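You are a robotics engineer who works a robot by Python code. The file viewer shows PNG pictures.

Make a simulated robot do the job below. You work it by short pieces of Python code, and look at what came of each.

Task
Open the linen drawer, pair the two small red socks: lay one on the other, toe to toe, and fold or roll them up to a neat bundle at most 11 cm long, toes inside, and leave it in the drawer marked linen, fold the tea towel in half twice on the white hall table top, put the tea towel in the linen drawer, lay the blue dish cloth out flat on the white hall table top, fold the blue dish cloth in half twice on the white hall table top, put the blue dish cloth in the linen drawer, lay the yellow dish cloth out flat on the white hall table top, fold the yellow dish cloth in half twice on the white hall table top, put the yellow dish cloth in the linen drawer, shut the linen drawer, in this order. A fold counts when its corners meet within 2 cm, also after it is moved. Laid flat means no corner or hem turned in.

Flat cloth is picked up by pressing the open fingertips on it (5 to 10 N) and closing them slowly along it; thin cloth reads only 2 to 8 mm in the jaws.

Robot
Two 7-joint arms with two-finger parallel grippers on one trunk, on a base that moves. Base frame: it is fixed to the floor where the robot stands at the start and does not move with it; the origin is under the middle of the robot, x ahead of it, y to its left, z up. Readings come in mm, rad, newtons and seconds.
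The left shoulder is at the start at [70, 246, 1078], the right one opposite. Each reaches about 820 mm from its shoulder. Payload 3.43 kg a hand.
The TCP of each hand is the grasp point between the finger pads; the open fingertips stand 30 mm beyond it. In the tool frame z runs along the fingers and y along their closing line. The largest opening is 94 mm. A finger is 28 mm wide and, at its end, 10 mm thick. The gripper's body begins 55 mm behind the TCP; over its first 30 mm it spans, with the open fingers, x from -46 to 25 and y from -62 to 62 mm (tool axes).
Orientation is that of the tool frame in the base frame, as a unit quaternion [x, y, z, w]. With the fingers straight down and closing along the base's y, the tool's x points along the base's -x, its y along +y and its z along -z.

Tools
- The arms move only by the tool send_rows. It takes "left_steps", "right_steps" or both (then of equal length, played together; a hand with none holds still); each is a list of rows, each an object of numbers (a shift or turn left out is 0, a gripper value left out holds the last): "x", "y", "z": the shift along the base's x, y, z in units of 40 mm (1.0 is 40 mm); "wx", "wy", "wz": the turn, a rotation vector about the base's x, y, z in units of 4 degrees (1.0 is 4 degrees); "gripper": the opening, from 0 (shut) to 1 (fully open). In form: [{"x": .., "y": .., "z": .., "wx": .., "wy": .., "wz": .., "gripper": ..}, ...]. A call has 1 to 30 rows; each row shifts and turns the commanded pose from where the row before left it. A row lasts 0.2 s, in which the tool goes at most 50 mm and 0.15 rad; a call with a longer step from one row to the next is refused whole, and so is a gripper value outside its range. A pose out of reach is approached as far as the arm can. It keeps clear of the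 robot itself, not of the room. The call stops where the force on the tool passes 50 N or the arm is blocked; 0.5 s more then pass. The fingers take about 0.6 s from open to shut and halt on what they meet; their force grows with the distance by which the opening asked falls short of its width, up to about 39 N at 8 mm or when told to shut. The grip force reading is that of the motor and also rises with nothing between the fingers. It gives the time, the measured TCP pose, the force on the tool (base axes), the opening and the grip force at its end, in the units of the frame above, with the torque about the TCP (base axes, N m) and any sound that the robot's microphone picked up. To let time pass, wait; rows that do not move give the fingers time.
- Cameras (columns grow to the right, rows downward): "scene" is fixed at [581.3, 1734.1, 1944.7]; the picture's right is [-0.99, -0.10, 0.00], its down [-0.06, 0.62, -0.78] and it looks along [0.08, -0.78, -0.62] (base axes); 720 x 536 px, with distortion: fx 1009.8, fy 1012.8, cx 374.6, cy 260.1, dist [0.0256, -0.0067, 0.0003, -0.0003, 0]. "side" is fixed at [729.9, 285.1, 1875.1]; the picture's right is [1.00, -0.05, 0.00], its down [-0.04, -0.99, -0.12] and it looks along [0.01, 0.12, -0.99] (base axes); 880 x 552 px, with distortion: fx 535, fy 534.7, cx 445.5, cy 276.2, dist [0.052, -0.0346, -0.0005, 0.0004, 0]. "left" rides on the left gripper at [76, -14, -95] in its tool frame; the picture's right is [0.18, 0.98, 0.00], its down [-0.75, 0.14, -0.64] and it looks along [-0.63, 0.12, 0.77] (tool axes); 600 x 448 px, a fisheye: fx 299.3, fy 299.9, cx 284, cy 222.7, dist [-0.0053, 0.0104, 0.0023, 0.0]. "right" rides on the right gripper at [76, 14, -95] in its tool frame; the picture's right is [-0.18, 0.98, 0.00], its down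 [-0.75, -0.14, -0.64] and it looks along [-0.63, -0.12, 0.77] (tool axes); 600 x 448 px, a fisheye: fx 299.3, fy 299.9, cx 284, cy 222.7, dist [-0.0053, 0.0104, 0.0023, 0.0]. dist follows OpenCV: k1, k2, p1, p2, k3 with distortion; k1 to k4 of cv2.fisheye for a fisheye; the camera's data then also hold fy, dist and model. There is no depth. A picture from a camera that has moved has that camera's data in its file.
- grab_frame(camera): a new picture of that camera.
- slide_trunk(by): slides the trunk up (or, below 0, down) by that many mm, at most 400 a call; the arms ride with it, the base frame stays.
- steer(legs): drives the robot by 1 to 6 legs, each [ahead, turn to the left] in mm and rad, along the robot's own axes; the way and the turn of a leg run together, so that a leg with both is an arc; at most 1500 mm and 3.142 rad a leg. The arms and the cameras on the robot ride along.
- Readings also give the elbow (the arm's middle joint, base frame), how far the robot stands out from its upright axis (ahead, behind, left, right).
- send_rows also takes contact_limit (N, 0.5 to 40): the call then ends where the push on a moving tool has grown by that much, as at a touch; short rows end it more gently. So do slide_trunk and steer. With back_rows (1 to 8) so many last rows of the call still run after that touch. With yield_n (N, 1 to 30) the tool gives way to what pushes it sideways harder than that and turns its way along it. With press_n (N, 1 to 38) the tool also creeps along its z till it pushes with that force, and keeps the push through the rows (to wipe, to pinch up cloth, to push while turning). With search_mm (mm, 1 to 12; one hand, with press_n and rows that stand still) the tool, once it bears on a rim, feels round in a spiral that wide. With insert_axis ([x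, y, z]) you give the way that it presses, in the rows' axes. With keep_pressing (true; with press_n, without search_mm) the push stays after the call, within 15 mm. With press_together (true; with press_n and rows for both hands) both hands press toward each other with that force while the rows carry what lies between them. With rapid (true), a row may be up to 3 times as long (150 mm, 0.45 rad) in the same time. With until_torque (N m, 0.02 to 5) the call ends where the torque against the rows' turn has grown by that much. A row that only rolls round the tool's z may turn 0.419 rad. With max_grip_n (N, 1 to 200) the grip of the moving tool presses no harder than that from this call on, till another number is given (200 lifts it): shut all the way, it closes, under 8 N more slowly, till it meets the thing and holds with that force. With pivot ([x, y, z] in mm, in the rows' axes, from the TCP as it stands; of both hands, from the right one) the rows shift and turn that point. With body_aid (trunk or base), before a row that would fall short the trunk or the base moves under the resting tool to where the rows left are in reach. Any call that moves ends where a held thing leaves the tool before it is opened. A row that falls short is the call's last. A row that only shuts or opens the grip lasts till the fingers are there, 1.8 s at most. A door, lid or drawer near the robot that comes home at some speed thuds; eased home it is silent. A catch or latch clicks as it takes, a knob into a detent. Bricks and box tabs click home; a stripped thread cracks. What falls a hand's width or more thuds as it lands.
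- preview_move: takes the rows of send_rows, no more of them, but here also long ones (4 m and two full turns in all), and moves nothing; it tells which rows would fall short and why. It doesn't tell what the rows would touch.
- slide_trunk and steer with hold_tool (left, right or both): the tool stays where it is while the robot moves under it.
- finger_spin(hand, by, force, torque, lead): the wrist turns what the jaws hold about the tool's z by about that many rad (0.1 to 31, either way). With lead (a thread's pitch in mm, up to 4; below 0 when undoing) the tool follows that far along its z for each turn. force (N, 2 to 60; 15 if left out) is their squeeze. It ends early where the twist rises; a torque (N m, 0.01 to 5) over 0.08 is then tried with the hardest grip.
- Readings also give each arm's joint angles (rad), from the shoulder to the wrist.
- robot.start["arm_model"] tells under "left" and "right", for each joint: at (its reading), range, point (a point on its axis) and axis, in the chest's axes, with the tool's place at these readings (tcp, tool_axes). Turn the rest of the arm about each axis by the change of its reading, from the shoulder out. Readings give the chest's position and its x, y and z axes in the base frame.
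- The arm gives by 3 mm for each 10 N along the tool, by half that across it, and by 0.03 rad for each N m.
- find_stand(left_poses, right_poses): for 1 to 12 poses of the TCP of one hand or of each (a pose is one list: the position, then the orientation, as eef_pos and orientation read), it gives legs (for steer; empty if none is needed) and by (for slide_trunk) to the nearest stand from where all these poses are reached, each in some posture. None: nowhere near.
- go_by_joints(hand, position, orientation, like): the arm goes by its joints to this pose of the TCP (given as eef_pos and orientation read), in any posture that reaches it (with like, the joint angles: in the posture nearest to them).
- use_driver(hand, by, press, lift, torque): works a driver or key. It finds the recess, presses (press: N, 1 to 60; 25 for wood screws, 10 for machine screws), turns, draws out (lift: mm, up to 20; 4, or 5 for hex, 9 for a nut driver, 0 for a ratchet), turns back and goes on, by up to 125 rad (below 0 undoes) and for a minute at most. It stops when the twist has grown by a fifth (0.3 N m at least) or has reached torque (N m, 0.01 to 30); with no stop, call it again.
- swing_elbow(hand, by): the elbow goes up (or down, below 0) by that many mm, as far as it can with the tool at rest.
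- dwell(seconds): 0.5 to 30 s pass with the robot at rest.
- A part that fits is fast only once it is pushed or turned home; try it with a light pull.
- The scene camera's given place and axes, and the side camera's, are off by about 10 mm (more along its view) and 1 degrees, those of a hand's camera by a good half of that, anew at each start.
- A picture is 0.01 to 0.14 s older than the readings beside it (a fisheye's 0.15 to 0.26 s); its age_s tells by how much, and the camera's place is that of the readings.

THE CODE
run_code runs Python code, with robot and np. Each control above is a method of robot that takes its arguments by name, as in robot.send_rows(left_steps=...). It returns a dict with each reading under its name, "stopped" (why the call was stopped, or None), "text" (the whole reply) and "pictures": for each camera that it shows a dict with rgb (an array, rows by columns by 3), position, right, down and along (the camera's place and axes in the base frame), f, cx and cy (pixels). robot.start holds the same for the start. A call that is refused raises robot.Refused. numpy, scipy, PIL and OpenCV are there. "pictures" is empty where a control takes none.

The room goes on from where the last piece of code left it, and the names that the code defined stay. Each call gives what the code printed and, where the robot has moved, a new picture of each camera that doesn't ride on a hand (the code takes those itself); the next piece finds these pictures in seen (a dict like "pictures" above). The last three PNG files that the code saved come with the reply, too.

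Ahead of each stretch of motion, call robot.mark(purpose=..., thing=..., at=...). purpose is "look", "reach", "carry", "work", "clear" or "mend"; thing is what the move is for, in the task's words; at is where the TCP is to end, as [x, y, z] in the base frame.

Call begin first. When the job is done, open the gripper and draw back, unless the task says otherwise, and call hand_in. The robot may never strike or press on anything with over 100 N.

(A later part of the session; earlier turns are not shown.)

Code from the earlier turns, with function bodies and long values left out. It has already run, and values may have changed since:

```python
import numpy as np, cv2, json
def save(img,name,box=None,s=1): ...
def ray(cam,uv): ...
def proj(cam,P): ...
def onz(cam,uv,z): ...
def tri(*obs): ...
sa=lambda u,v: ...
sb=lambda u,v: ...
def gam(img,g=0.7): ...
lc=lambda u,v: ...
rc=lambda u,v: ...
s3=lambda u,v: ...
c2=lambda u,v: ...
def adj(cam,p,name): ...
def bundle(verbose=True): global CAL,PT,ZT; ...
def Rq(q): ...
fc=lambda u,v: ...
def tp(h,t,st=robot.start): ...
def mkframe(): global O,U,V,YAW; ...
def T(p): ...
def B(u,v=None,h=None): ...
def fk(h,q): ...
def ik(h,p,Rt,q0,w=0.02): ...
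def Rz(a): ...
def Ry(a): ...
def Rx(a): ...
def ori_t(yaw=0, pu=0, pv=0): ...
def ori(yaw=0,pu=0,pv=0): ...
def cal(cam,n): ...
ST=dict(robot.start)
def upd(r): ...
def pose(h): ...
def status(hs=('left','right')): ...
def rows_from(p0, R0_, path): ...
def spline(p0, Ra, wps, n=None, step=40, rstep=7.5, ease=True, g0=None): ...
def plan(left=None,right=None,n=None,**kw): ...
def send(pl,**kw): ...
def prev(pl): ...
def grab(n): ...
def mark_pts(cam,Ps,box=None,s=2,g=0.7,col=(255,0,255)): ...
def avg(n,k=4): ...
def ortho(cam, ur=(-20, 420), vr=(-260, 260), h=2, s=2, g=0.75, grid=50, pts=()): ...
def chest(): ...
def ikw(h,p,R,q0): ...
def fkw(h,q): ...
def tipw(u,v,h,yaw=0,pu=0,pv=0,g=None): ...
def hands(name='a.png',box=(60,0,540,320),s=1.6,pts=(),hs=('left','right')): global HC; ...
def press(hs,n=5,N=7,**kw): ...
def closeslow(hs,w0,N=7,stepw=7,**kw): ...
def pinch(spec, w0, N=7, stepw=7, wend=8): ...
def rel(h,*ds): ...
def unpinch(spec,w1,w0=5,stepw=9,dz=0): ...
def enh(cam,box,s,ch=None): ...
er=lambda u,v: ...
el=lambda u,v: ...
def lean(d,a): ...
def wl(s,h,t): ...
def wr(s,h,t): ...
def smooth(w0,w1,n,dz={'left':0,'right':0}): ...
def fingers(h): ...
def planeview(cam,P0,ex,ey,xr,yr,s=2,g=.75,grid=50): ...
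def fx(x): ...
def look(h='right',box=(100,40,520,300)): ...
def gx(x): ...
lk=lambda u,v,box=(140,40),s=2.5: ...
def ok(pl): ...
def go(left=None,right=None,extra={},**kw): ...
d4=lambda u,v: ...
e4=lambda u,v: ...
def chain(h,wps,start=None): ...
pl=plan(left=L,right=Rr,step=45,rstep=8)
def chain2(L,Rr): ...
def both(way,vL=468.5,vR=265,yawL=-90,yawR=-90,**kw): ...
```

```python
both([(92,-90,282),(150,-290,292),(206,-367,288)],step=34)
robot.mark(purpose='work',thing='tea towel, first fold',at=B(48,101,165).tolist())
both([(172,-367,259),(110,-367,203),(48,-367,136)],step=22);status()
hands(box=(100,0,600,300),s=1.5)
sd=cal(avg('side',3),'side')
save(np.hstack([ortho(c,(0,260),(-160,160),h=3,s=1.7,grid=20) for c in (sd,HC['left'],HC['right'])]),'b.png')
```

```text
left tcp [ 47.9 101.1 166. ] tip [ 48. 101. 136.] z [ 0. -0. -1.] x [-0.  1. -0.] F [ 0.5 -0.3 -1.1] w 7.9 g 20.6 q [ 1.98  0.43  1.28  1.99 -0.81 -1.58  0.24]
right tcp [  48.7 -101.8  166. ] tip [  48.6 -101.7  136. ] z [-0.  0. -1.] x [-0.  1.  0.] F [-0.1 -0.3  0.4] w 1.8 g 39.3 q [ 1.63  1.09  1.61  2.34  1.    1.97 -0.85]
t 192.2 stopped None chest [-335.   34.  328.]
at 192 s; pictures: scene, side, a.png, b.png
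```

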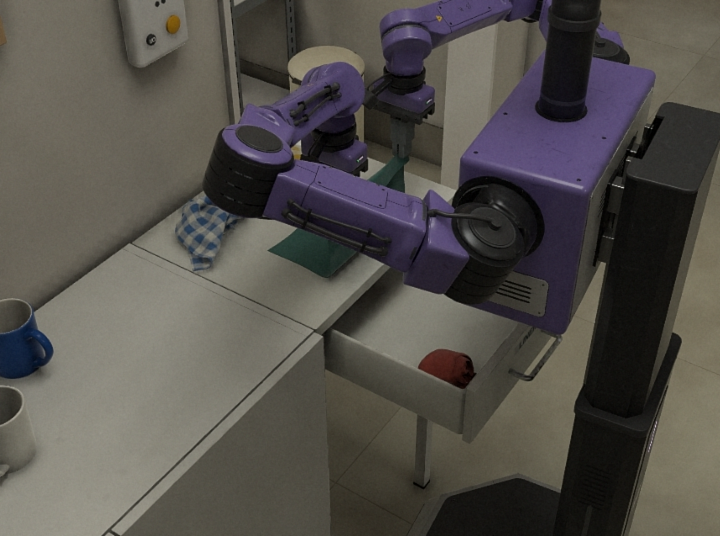

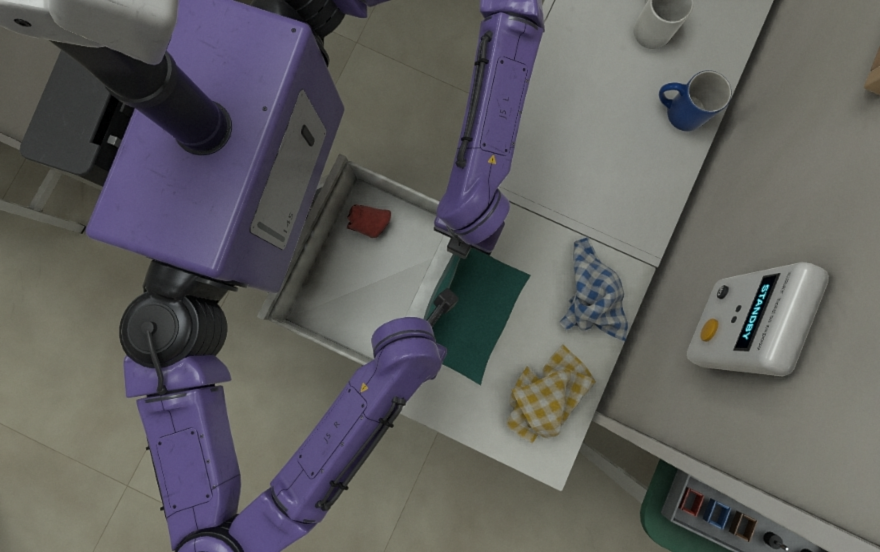

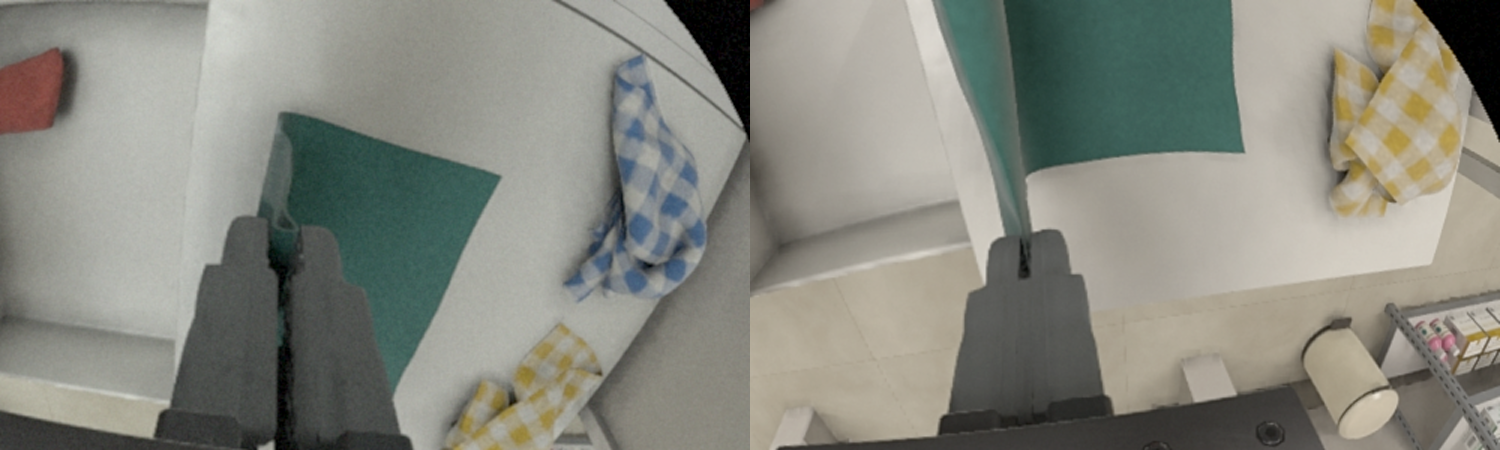

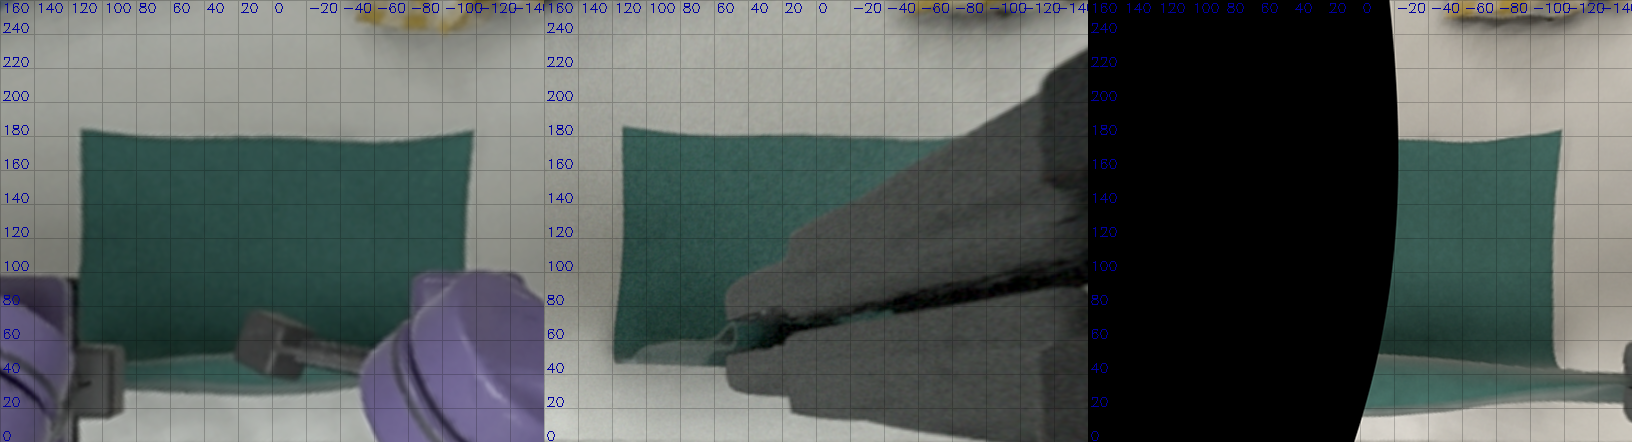

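```python
robot.mark(purpose='work',thing='tea towel, first fold',at=B(150,99,40).tolist())
both([(44,-368,116),(85,-369,85),(128,-369.5,42),(150,-369.5,10)],step=18);status()
hands('b.png',box=(160,60,440,260),s=2.7)
send({h+'_steps':[{'gripper':w/94,'x':float(U[0]*d/40),'y':float(U[1]*d/40)} for w,d in ((14,2),(24,3),(34,3))] for h in ('left','right')})
status();hands(box=(160,60,440,260),s=2.7)
sd=cal(avg('side',3),'side')
save(ortho(sd,(0,260),(-160,160),h=5,s=3,grid=20),'c.png')
```

```text
left tcp [150.   99.5  40.1] tip [150.   99.4  10.1] z [ 0. -0. -1.] x [-0.  1. -0.] F [-0.  -1.9 -1.2] w 7.9 g 20.2 q [ 1.65  0.26  1.2   1.52 -1.05 -1.44 -0.04]
right tcp [ 149.9 -104.4   40.5] tip [ 150.  -104.5   10.5] z [ 0. -0. -1.] x [-0.  1. -0.] F [-0.5  0.2  0.5] w 1.8 g 39.7 q [ 1.4   0.92  1.49  1.92  0.88  1.68 -0.94]
t 195.1 stopped None chest [-335.   34.  329.]
left tcp [158.4  99.9  39.7] tip [158.5  99.8   9.7] z [ 0. -0. -1.] x [-0.  1. -0.] F [-0.3 -1.1 -0.2] w 33.8 g 0.0 q [ 1.63  0.25  1.22  1.48 -1.06 -1.47 -0.06]
right tcp [ 158.2 -104.4   39.9] tip [ 158.3 -104.5    9.9] z [ 0. -0. -1.] x [ 0.  1. -0.] F [-0.5  0.3  0.2] w 33.8 g 0.0 q [ 1.4   0.91  1.49  1.88  0.89  1.68 -0.96]
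t 196.0 stopped None chest [-335.   35.  329.]
at 196 s; pictures: scene, side, b.png, a.png, c.png
```

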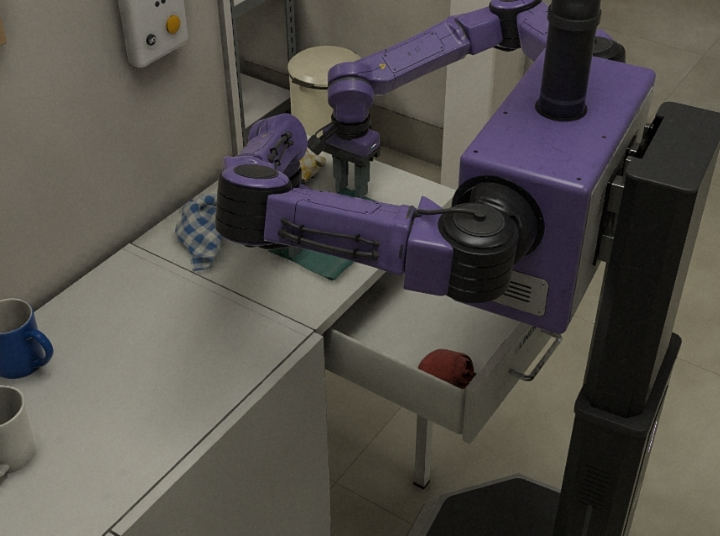

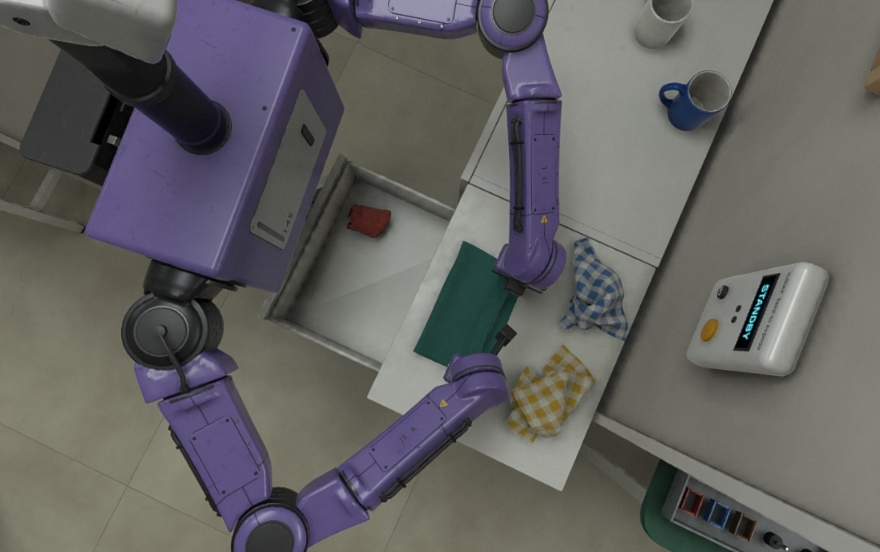

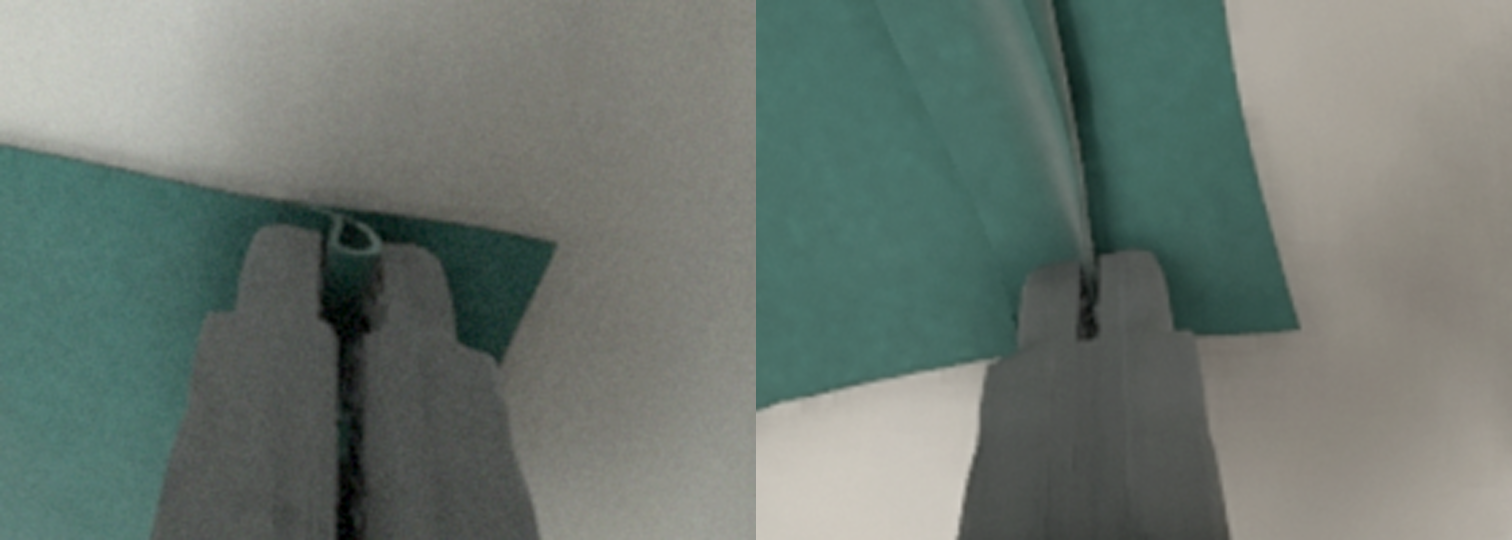

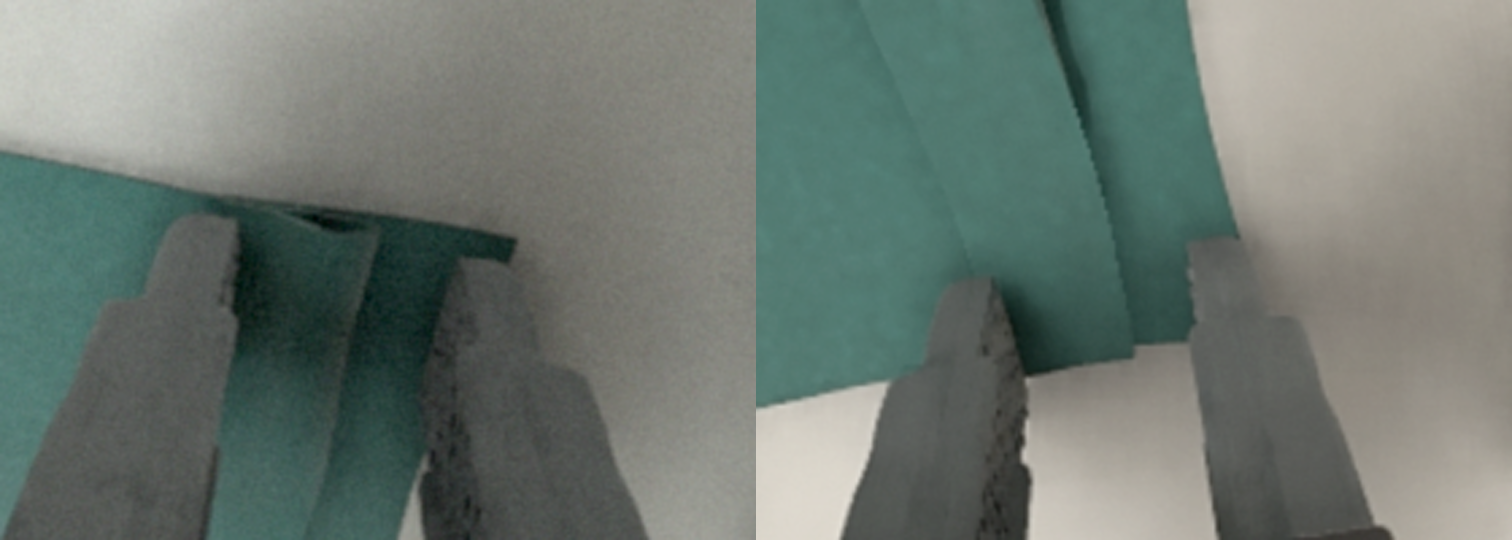

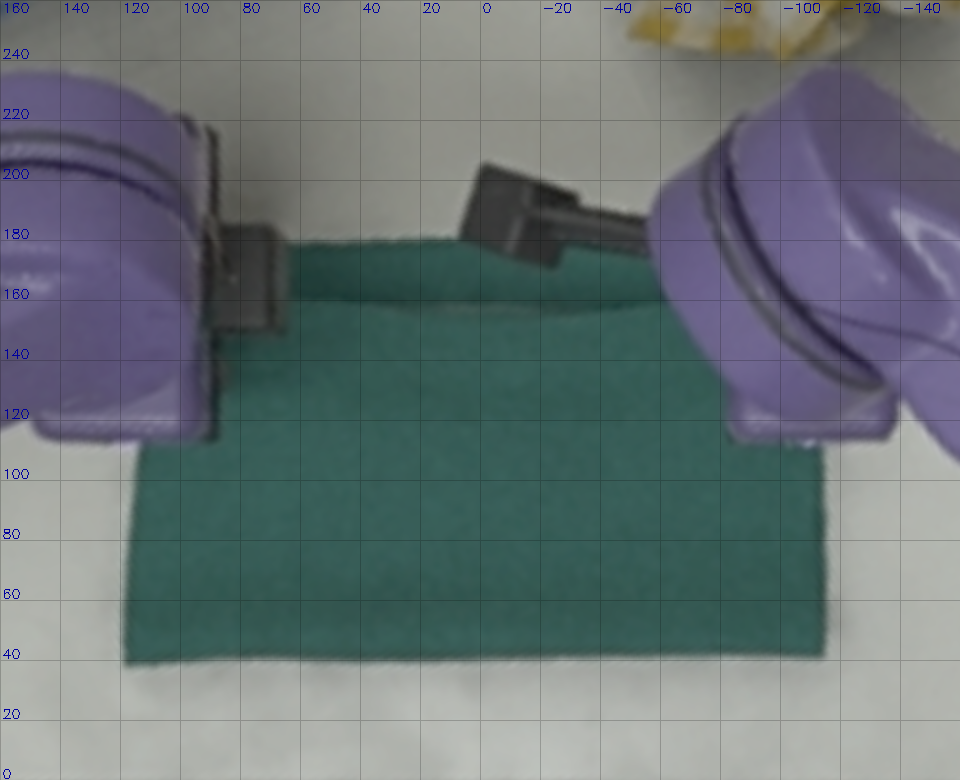

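```python
def still(n=3,hs=('left','right')): return send({h+'_steps':[{} for _ in range(n)] for h in hs})
save(np.hstack([ortho(HC['left'],(120,200),(60,130),h=6,s=7,grid=10),ortho(HC['right'],(120,200),(-130,-60),h=6,s=7,grid=10)]),'b.png')
go(left=[tipw(150,99.5,9.5,-90),tipw(149,99.5,6.6,-90)],right=[tipw(150,-103,9.5,-90),tipw(149,-103,6.2,-90)],n=4);status()
hands(box=(160,60,440,260),s=2.7)
```

```text
left tcp [148.8  99.   37.4] tip [148.8  99.    7.4] z [ 0. -0. -1.] x [-0.  1. -0.] F [ 0.1 -0.5 -0.7] w 33.8 g 0.1 q [ 1.64  0.26  1.21  1.52 -1.07 -1.45 -0.04]
right tcp [ 149.2 -102.9   36.8] tip [ 149.2 -102.8    6.8] z [-0.  0. -1.] x [-0.  1.  0.] F [ 0.  -0.3  0.2] w 33.8 g 0.0 q [ 1.39  0.92  1.49  1.91  0.89  1.67 -0.94]
t 197.3 stopped None chest [-335.   34.  329.]
at 197 s; pictures: scene, side, b.png, a.png
```

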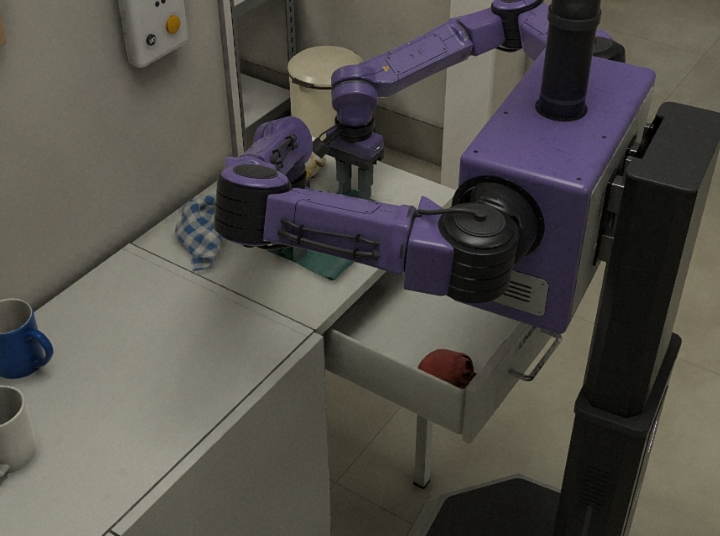

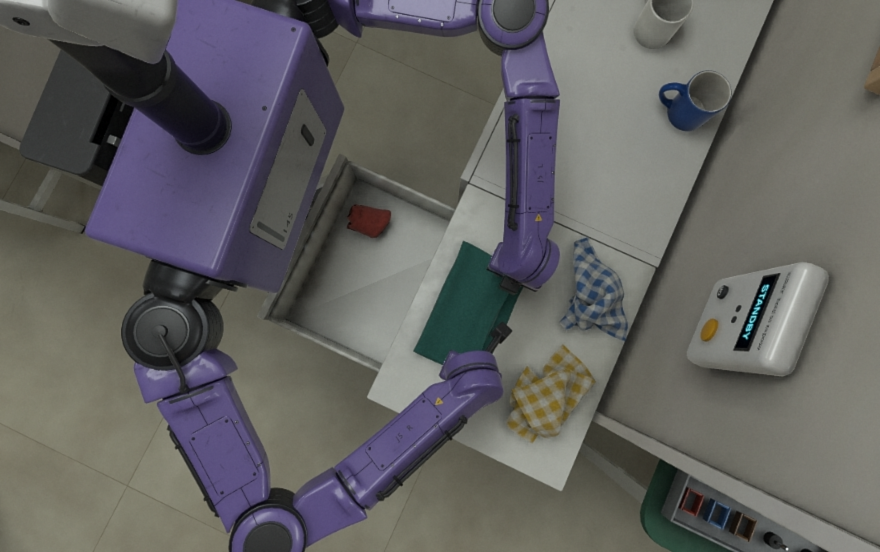

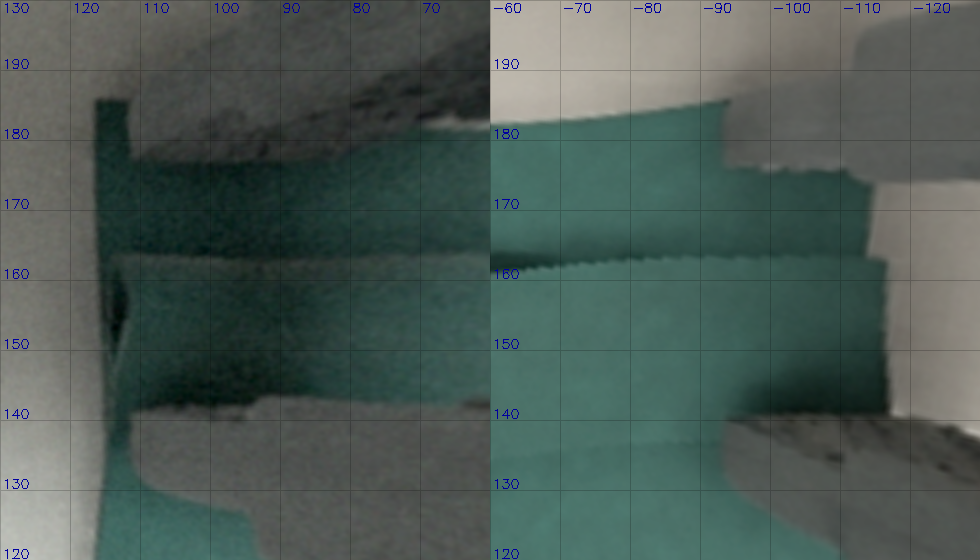

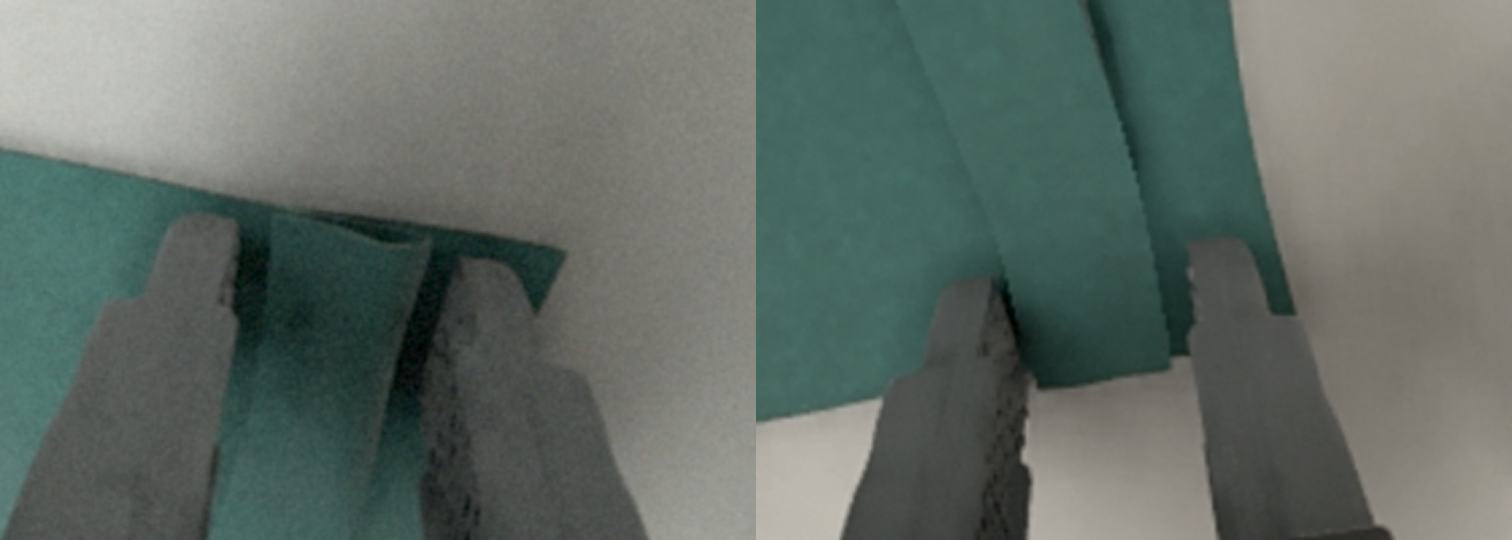

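```python
def rowsuvh(ds,**kw): return [dict(x=float((d[0]*U[0]+d[1]*V[0])/40),y=float((d[0]*U[1]+d[1]*V[1])/40),z=float(d[2]/40),**kw) for d in ds]
send({'left_steps':rowsuvh([(0,0,-1.4)]+[(5,0,0)]*5),'right_steps':rowsuvh([(0,0,-1.0)]+[(5,0,0)]*5)});status()
hands(box=(160,60,440,260),s=2.7)
```

```text
left tcp [173.3  99.2  36.2] tip [173.3  99.2   6.2] z [-0. -0. -1.] x [-0.  1. -0.] F [-0.7 -0.2 -0.6] w 33.8 g 0.1 q [ 1.62  0.22  1.21  1.4  -1.03 -1.46 -0.11]
right tcp [ 173.2 -103.    35.6] tip [ 173.2 -102.9    5.6] z [-0.  0. -1.] x [-0.  1.  0.] F [-0.5 -0.3  0.9] w 33.8 g 0.2 q [ 1.4   0.88  1.48  1.81  0.92  1.66 -1.  ]
t 199.0 stopped None chest [-335.   34.  329.]
at 199 s; pictures: scene, side, a.png
```

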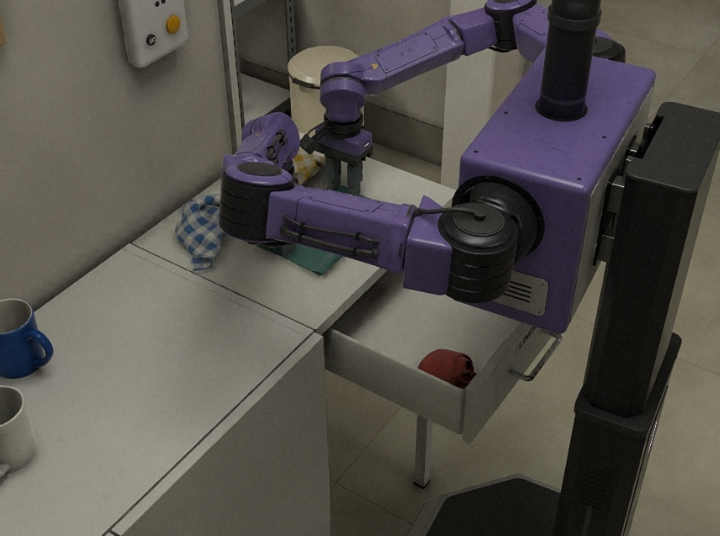

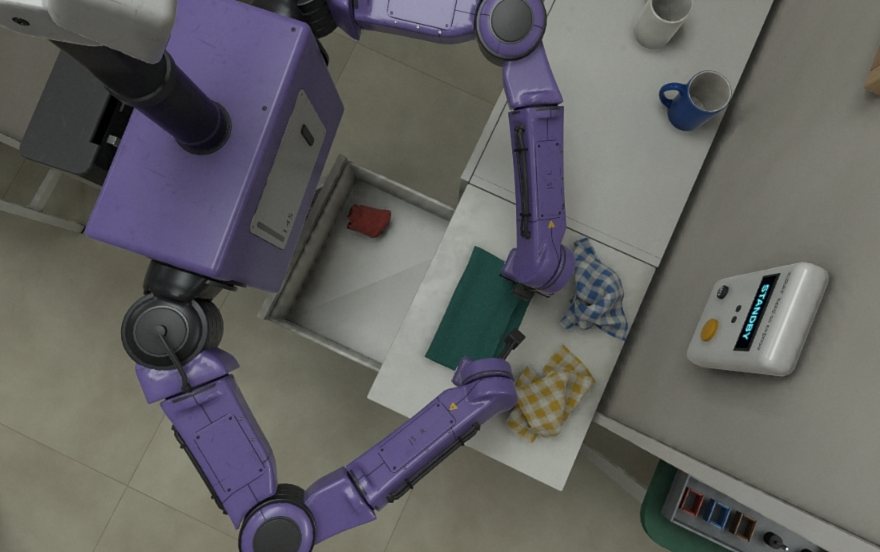

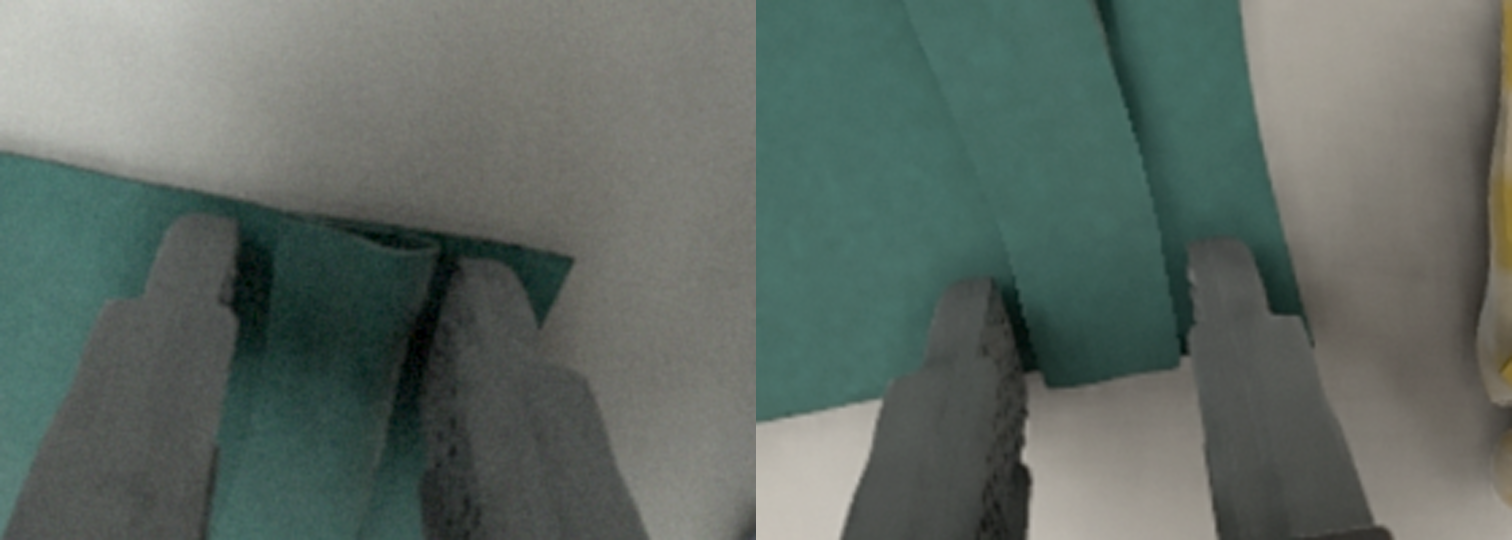

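```python
send({'left_steps':rowsuvh([(0,0,1.7),(0,0,0)]+[(5,0,0)]*4),'right_steps':rowsuvh([(0,0,1.7),(0,0,0)]+[(5,0,0)]*4)});status()
hands(box=(160,60,440,260),s=2.7)
```

```text
left tcp [193.8  98.8  37.1] tip [193.8  98.8   7.1] z [-0. -0. -1.] x [-0.  1. -0.] F [-0.3 -0.3 -0.6] w 33.8 g 0.0 q [ 1.59  0.18  1.24  1.3  -1.02 -1.5  -0.16]
right tcp [ 193.5 -103.4   37.3] tip [ 193.4 -103.3    7.3] z [-0.  0. -1.] x [-0.  1.  0.] F [-0.6 -0.1  0.1] w 33.8 g 0.0 q [ 1.39  0.84  1.51  1.73  0.92  1.68 -1.05]
t 200.7 stopped None chest [-335.   34.  328.]
at 201 s; pictures: scene, side, a.png
```

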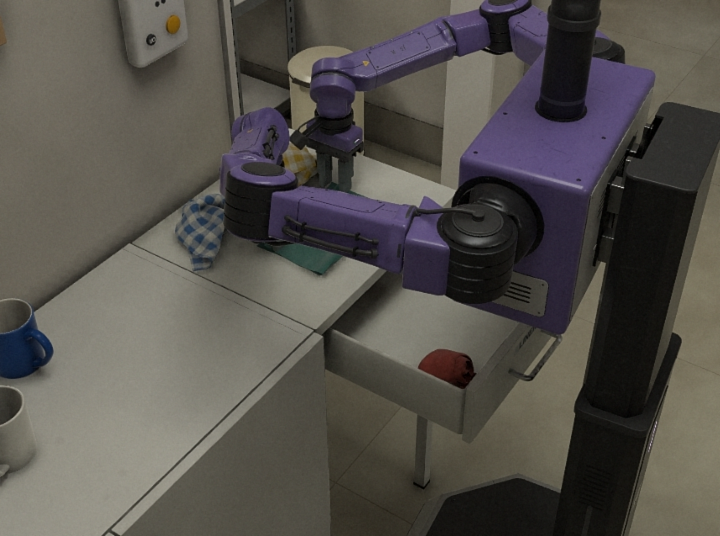

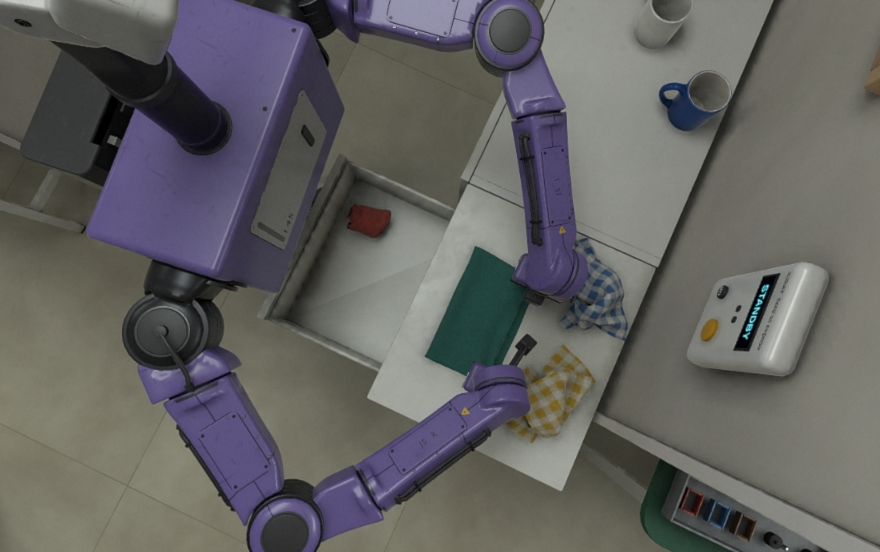

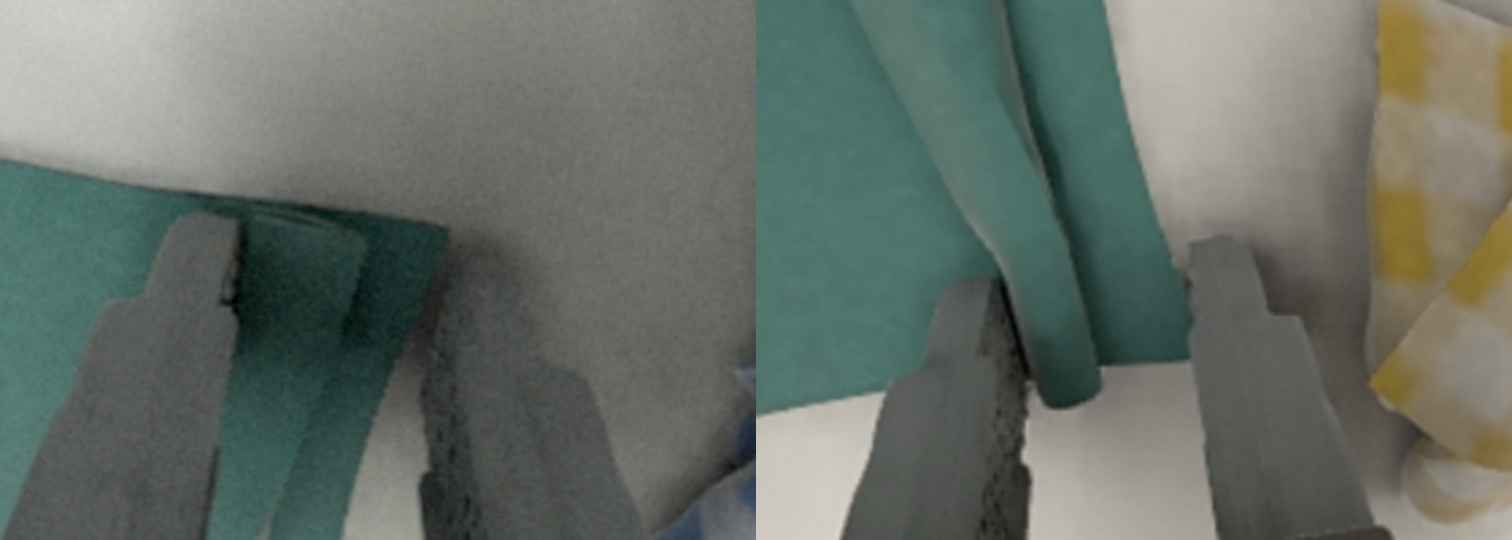

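```python
send({'left_steps':rowsuvh([(5,0,0)]*4),'right_steps':rowsuvh([(5,0,0)]*4)});status()
hands(box=(160,60,440,260),s=2.7)
```

```text
left tcp [213.2  98.9  37.2] tip [213.2  98.9   7.2] z [ 0. -0. -1.] x [-0.  1. -0.] F [-0.5 -0.3 -1.1] w 33.8 g 0.0 q [ 1.58  0.13  1.25  1.18 -1.   -1.52 -0.22]
right tcp [ 213.3 -103.4   36.9] tip [ 213.3 -103.3    6.9] z [-0.  0. -1.] x [-0.  1.  0.] F [-1.1 -0.1  0. ] w 33.8 g 0.1 q [ 1.4   0.8   1.51  1.64  0.94  1.67 -1.1 ]
t 202.0 stopped None chest [-335.   34.  328.]
at 202 s; pictures: scene, side, a.png
```

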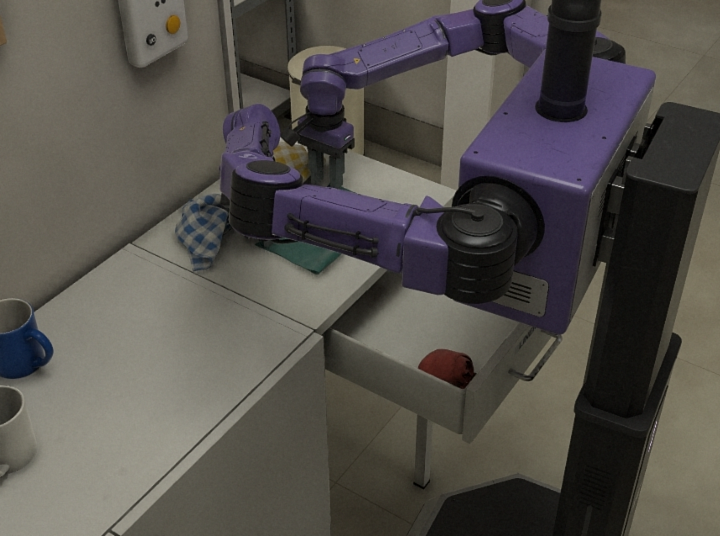

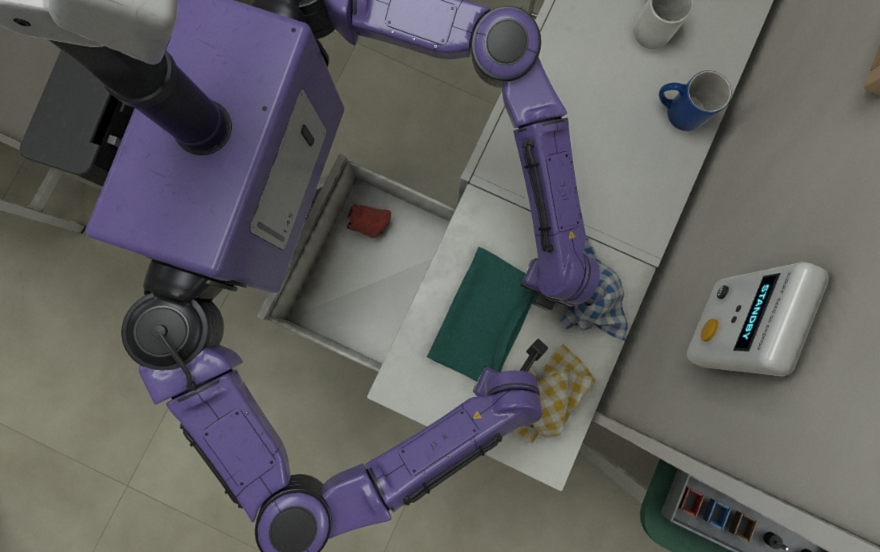

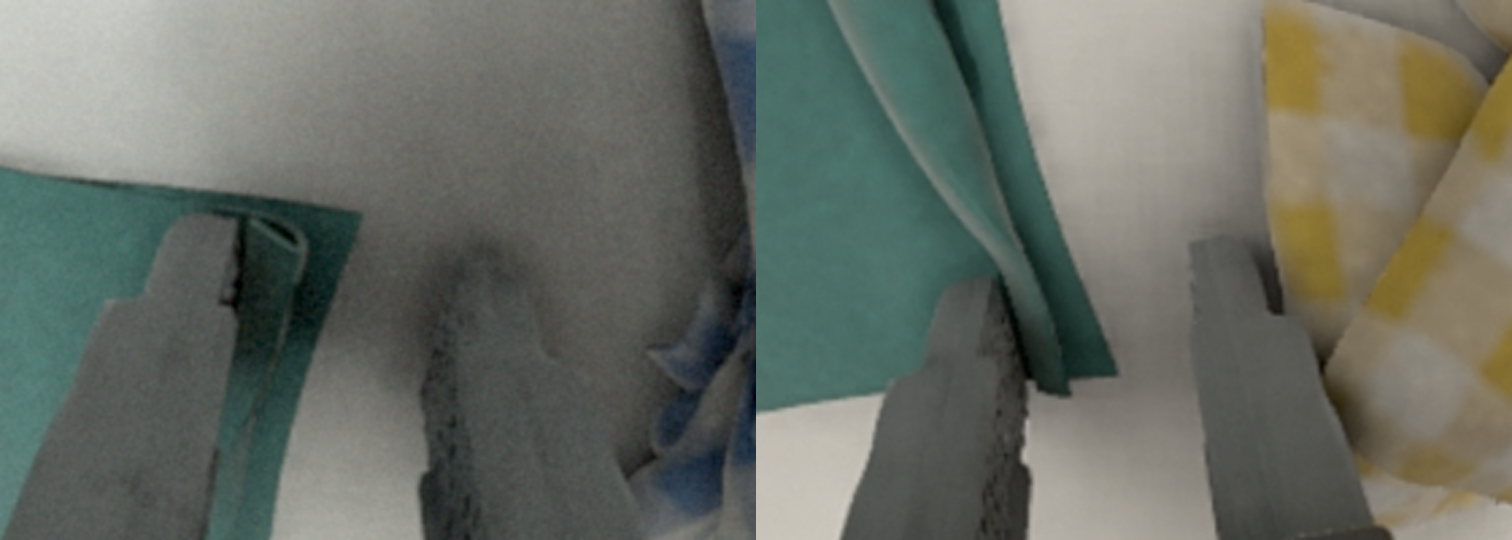

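```python
rows=rowsuvh([(2.5,0,0)]*4)+rowsuvh([(3,0,0)])
for r_,w in zip(rows,(29,24,19,14,14)): r_['gripper']=w/94
send({'left_steps':rows,'right_steps':rows});status()
hands(box=(100,0,500,280),s=1.9)
sd=cal(avg('side',3),'side')
save(ortho(sd,(40,260),(-160,160),h=6,s=3,grid=20),'c.png')
```

```text
left tcp [225.9  98.5  37.2] tip [225.9  98.7   7.2] z [-0.    0.01 -1.  ] x [0.   1.   0.01] F [-0.4 -0.  -0.5] w 13.7 g 0.0 q [ 1.57  0.09  1.25  1.09 -0.98 -1.53 -0.27]
right tcp [ 226.5 -102.9   37. ] tip [ 226.4 -102.8    7. ] z [-0.  0. -1.] x [-0.  1.  0.] F [-0.8 -0.1  0.1] w 14.0 g 0.2 q [ 1.41  0.77  1.51  1.58  0.95  1.67 -1.13]
t 203.7 stopped None chest [-335.   34.  328.]
at 204 s; pictures: scene, side, a.png, c.png
```

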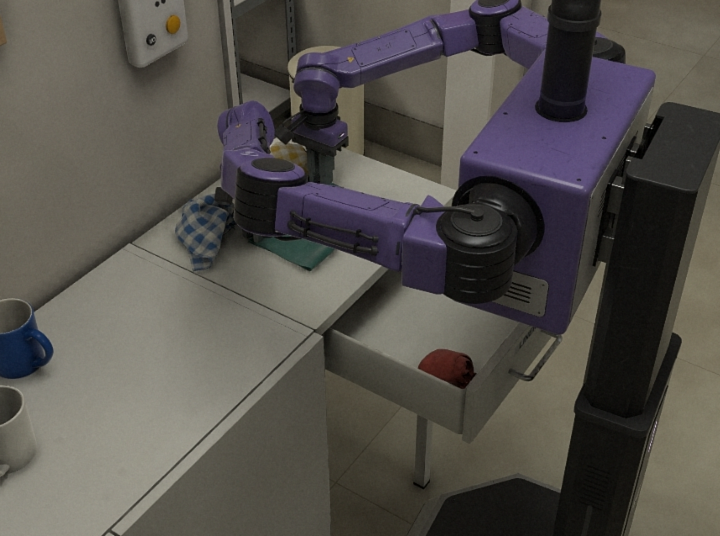

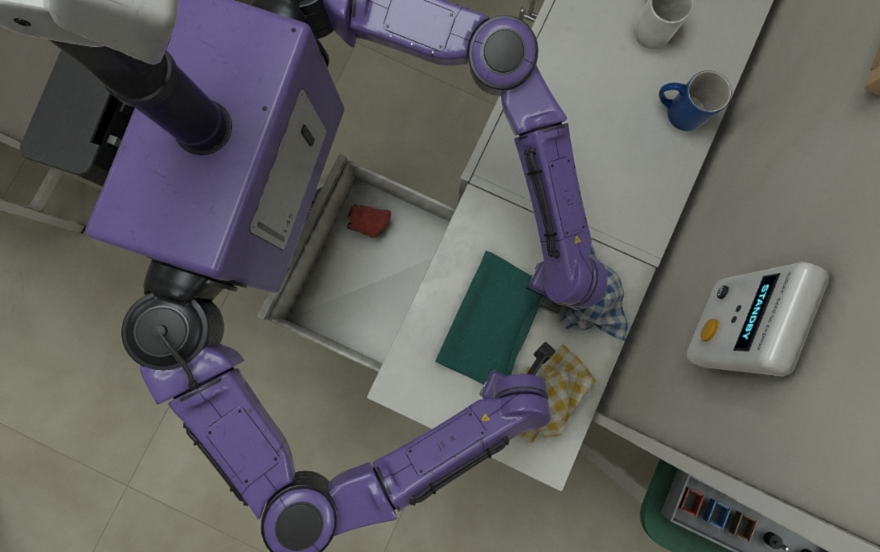

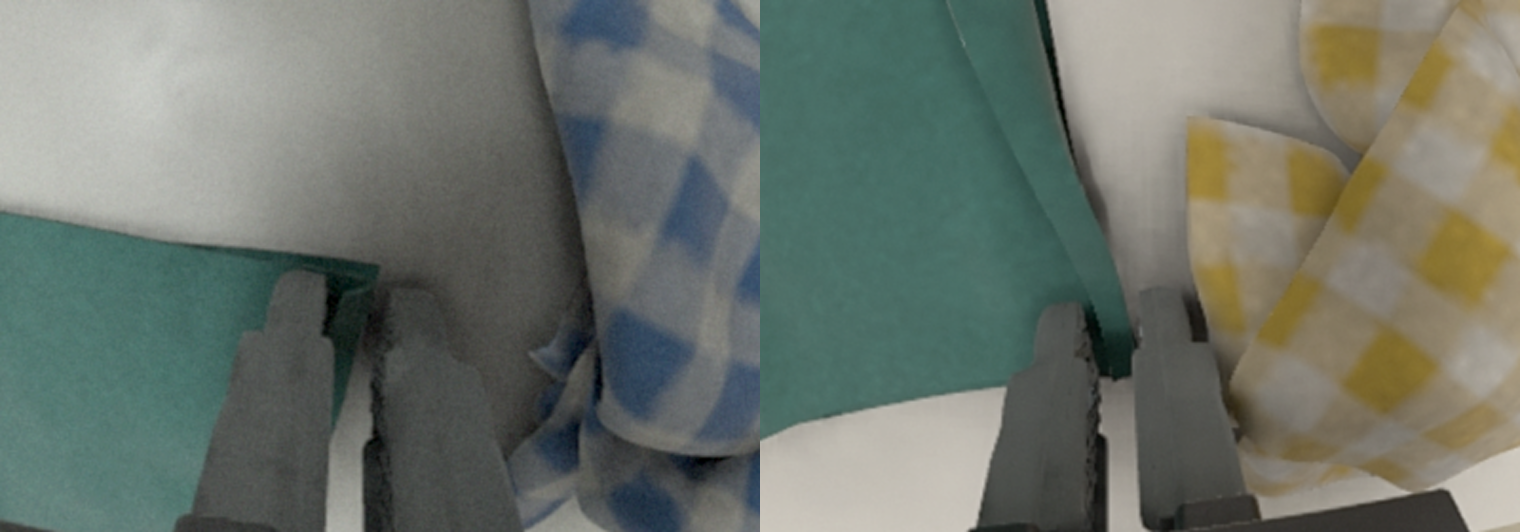

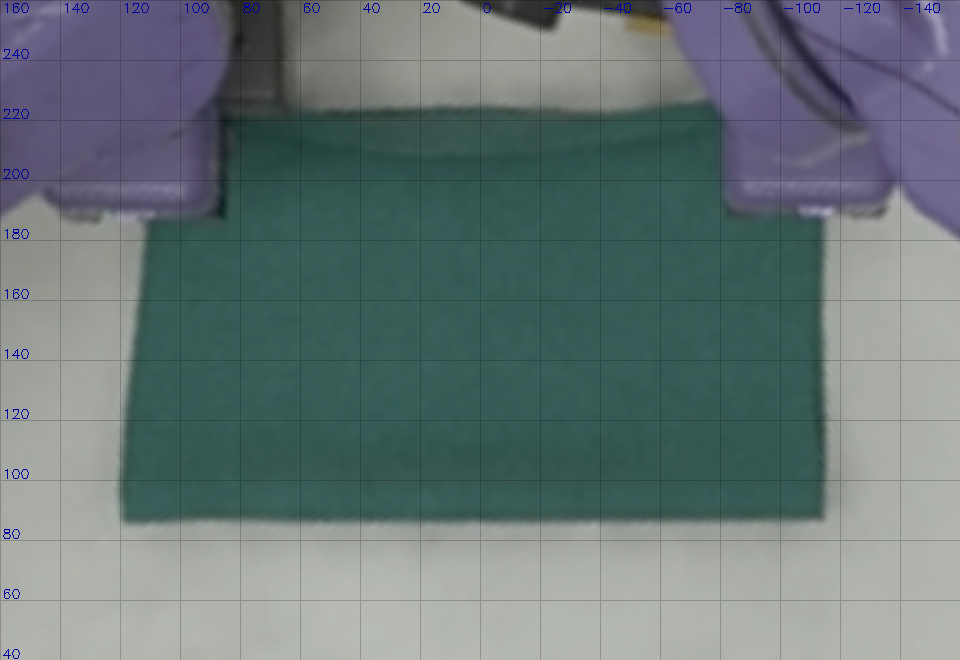

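```python
rows=rowsuvh([(2,0,1.2),(3,0,1.8),(4,0,3),(4,0,8),(0,0,20),(-10,0,20)])
send({'left_steps':rows,'right_steps':rows});status()
hands(box=(100,0,500,280),s=1.9)
sd=cal(avg('side',3),'side')
save(ortho(sd,(40,260),(-160,160),h=6,s=3,grid=20),'c.png')
```

```text
left tcp [229.8  98.7  90.9] tip [229.8  98.9  60.9] z [ 0.  0. -1.] x [0. 1. 0.] F [ 0.4 -1.2 -0.2] w 13.7 g 0.0 q [ 1.65  0.11  1.29  1.12 -0.89 -1.64 -0.22]
right tcp [ 229.4 -103.2   91.4] tip [ 229.3 -103.1   61.4] z [-0.  0. -1.] x [-0.  1.  0.] F [-0.6  0.1 -0.3] w 14.0 g 0.0 q [ 1.52  0.79  1.51  1.61  0.98  1.78 -1.18]
t 205.5 stopped None chest [-335.   34.  328.]
at 206 s; pictures: scene, side, a.png, c.png
```

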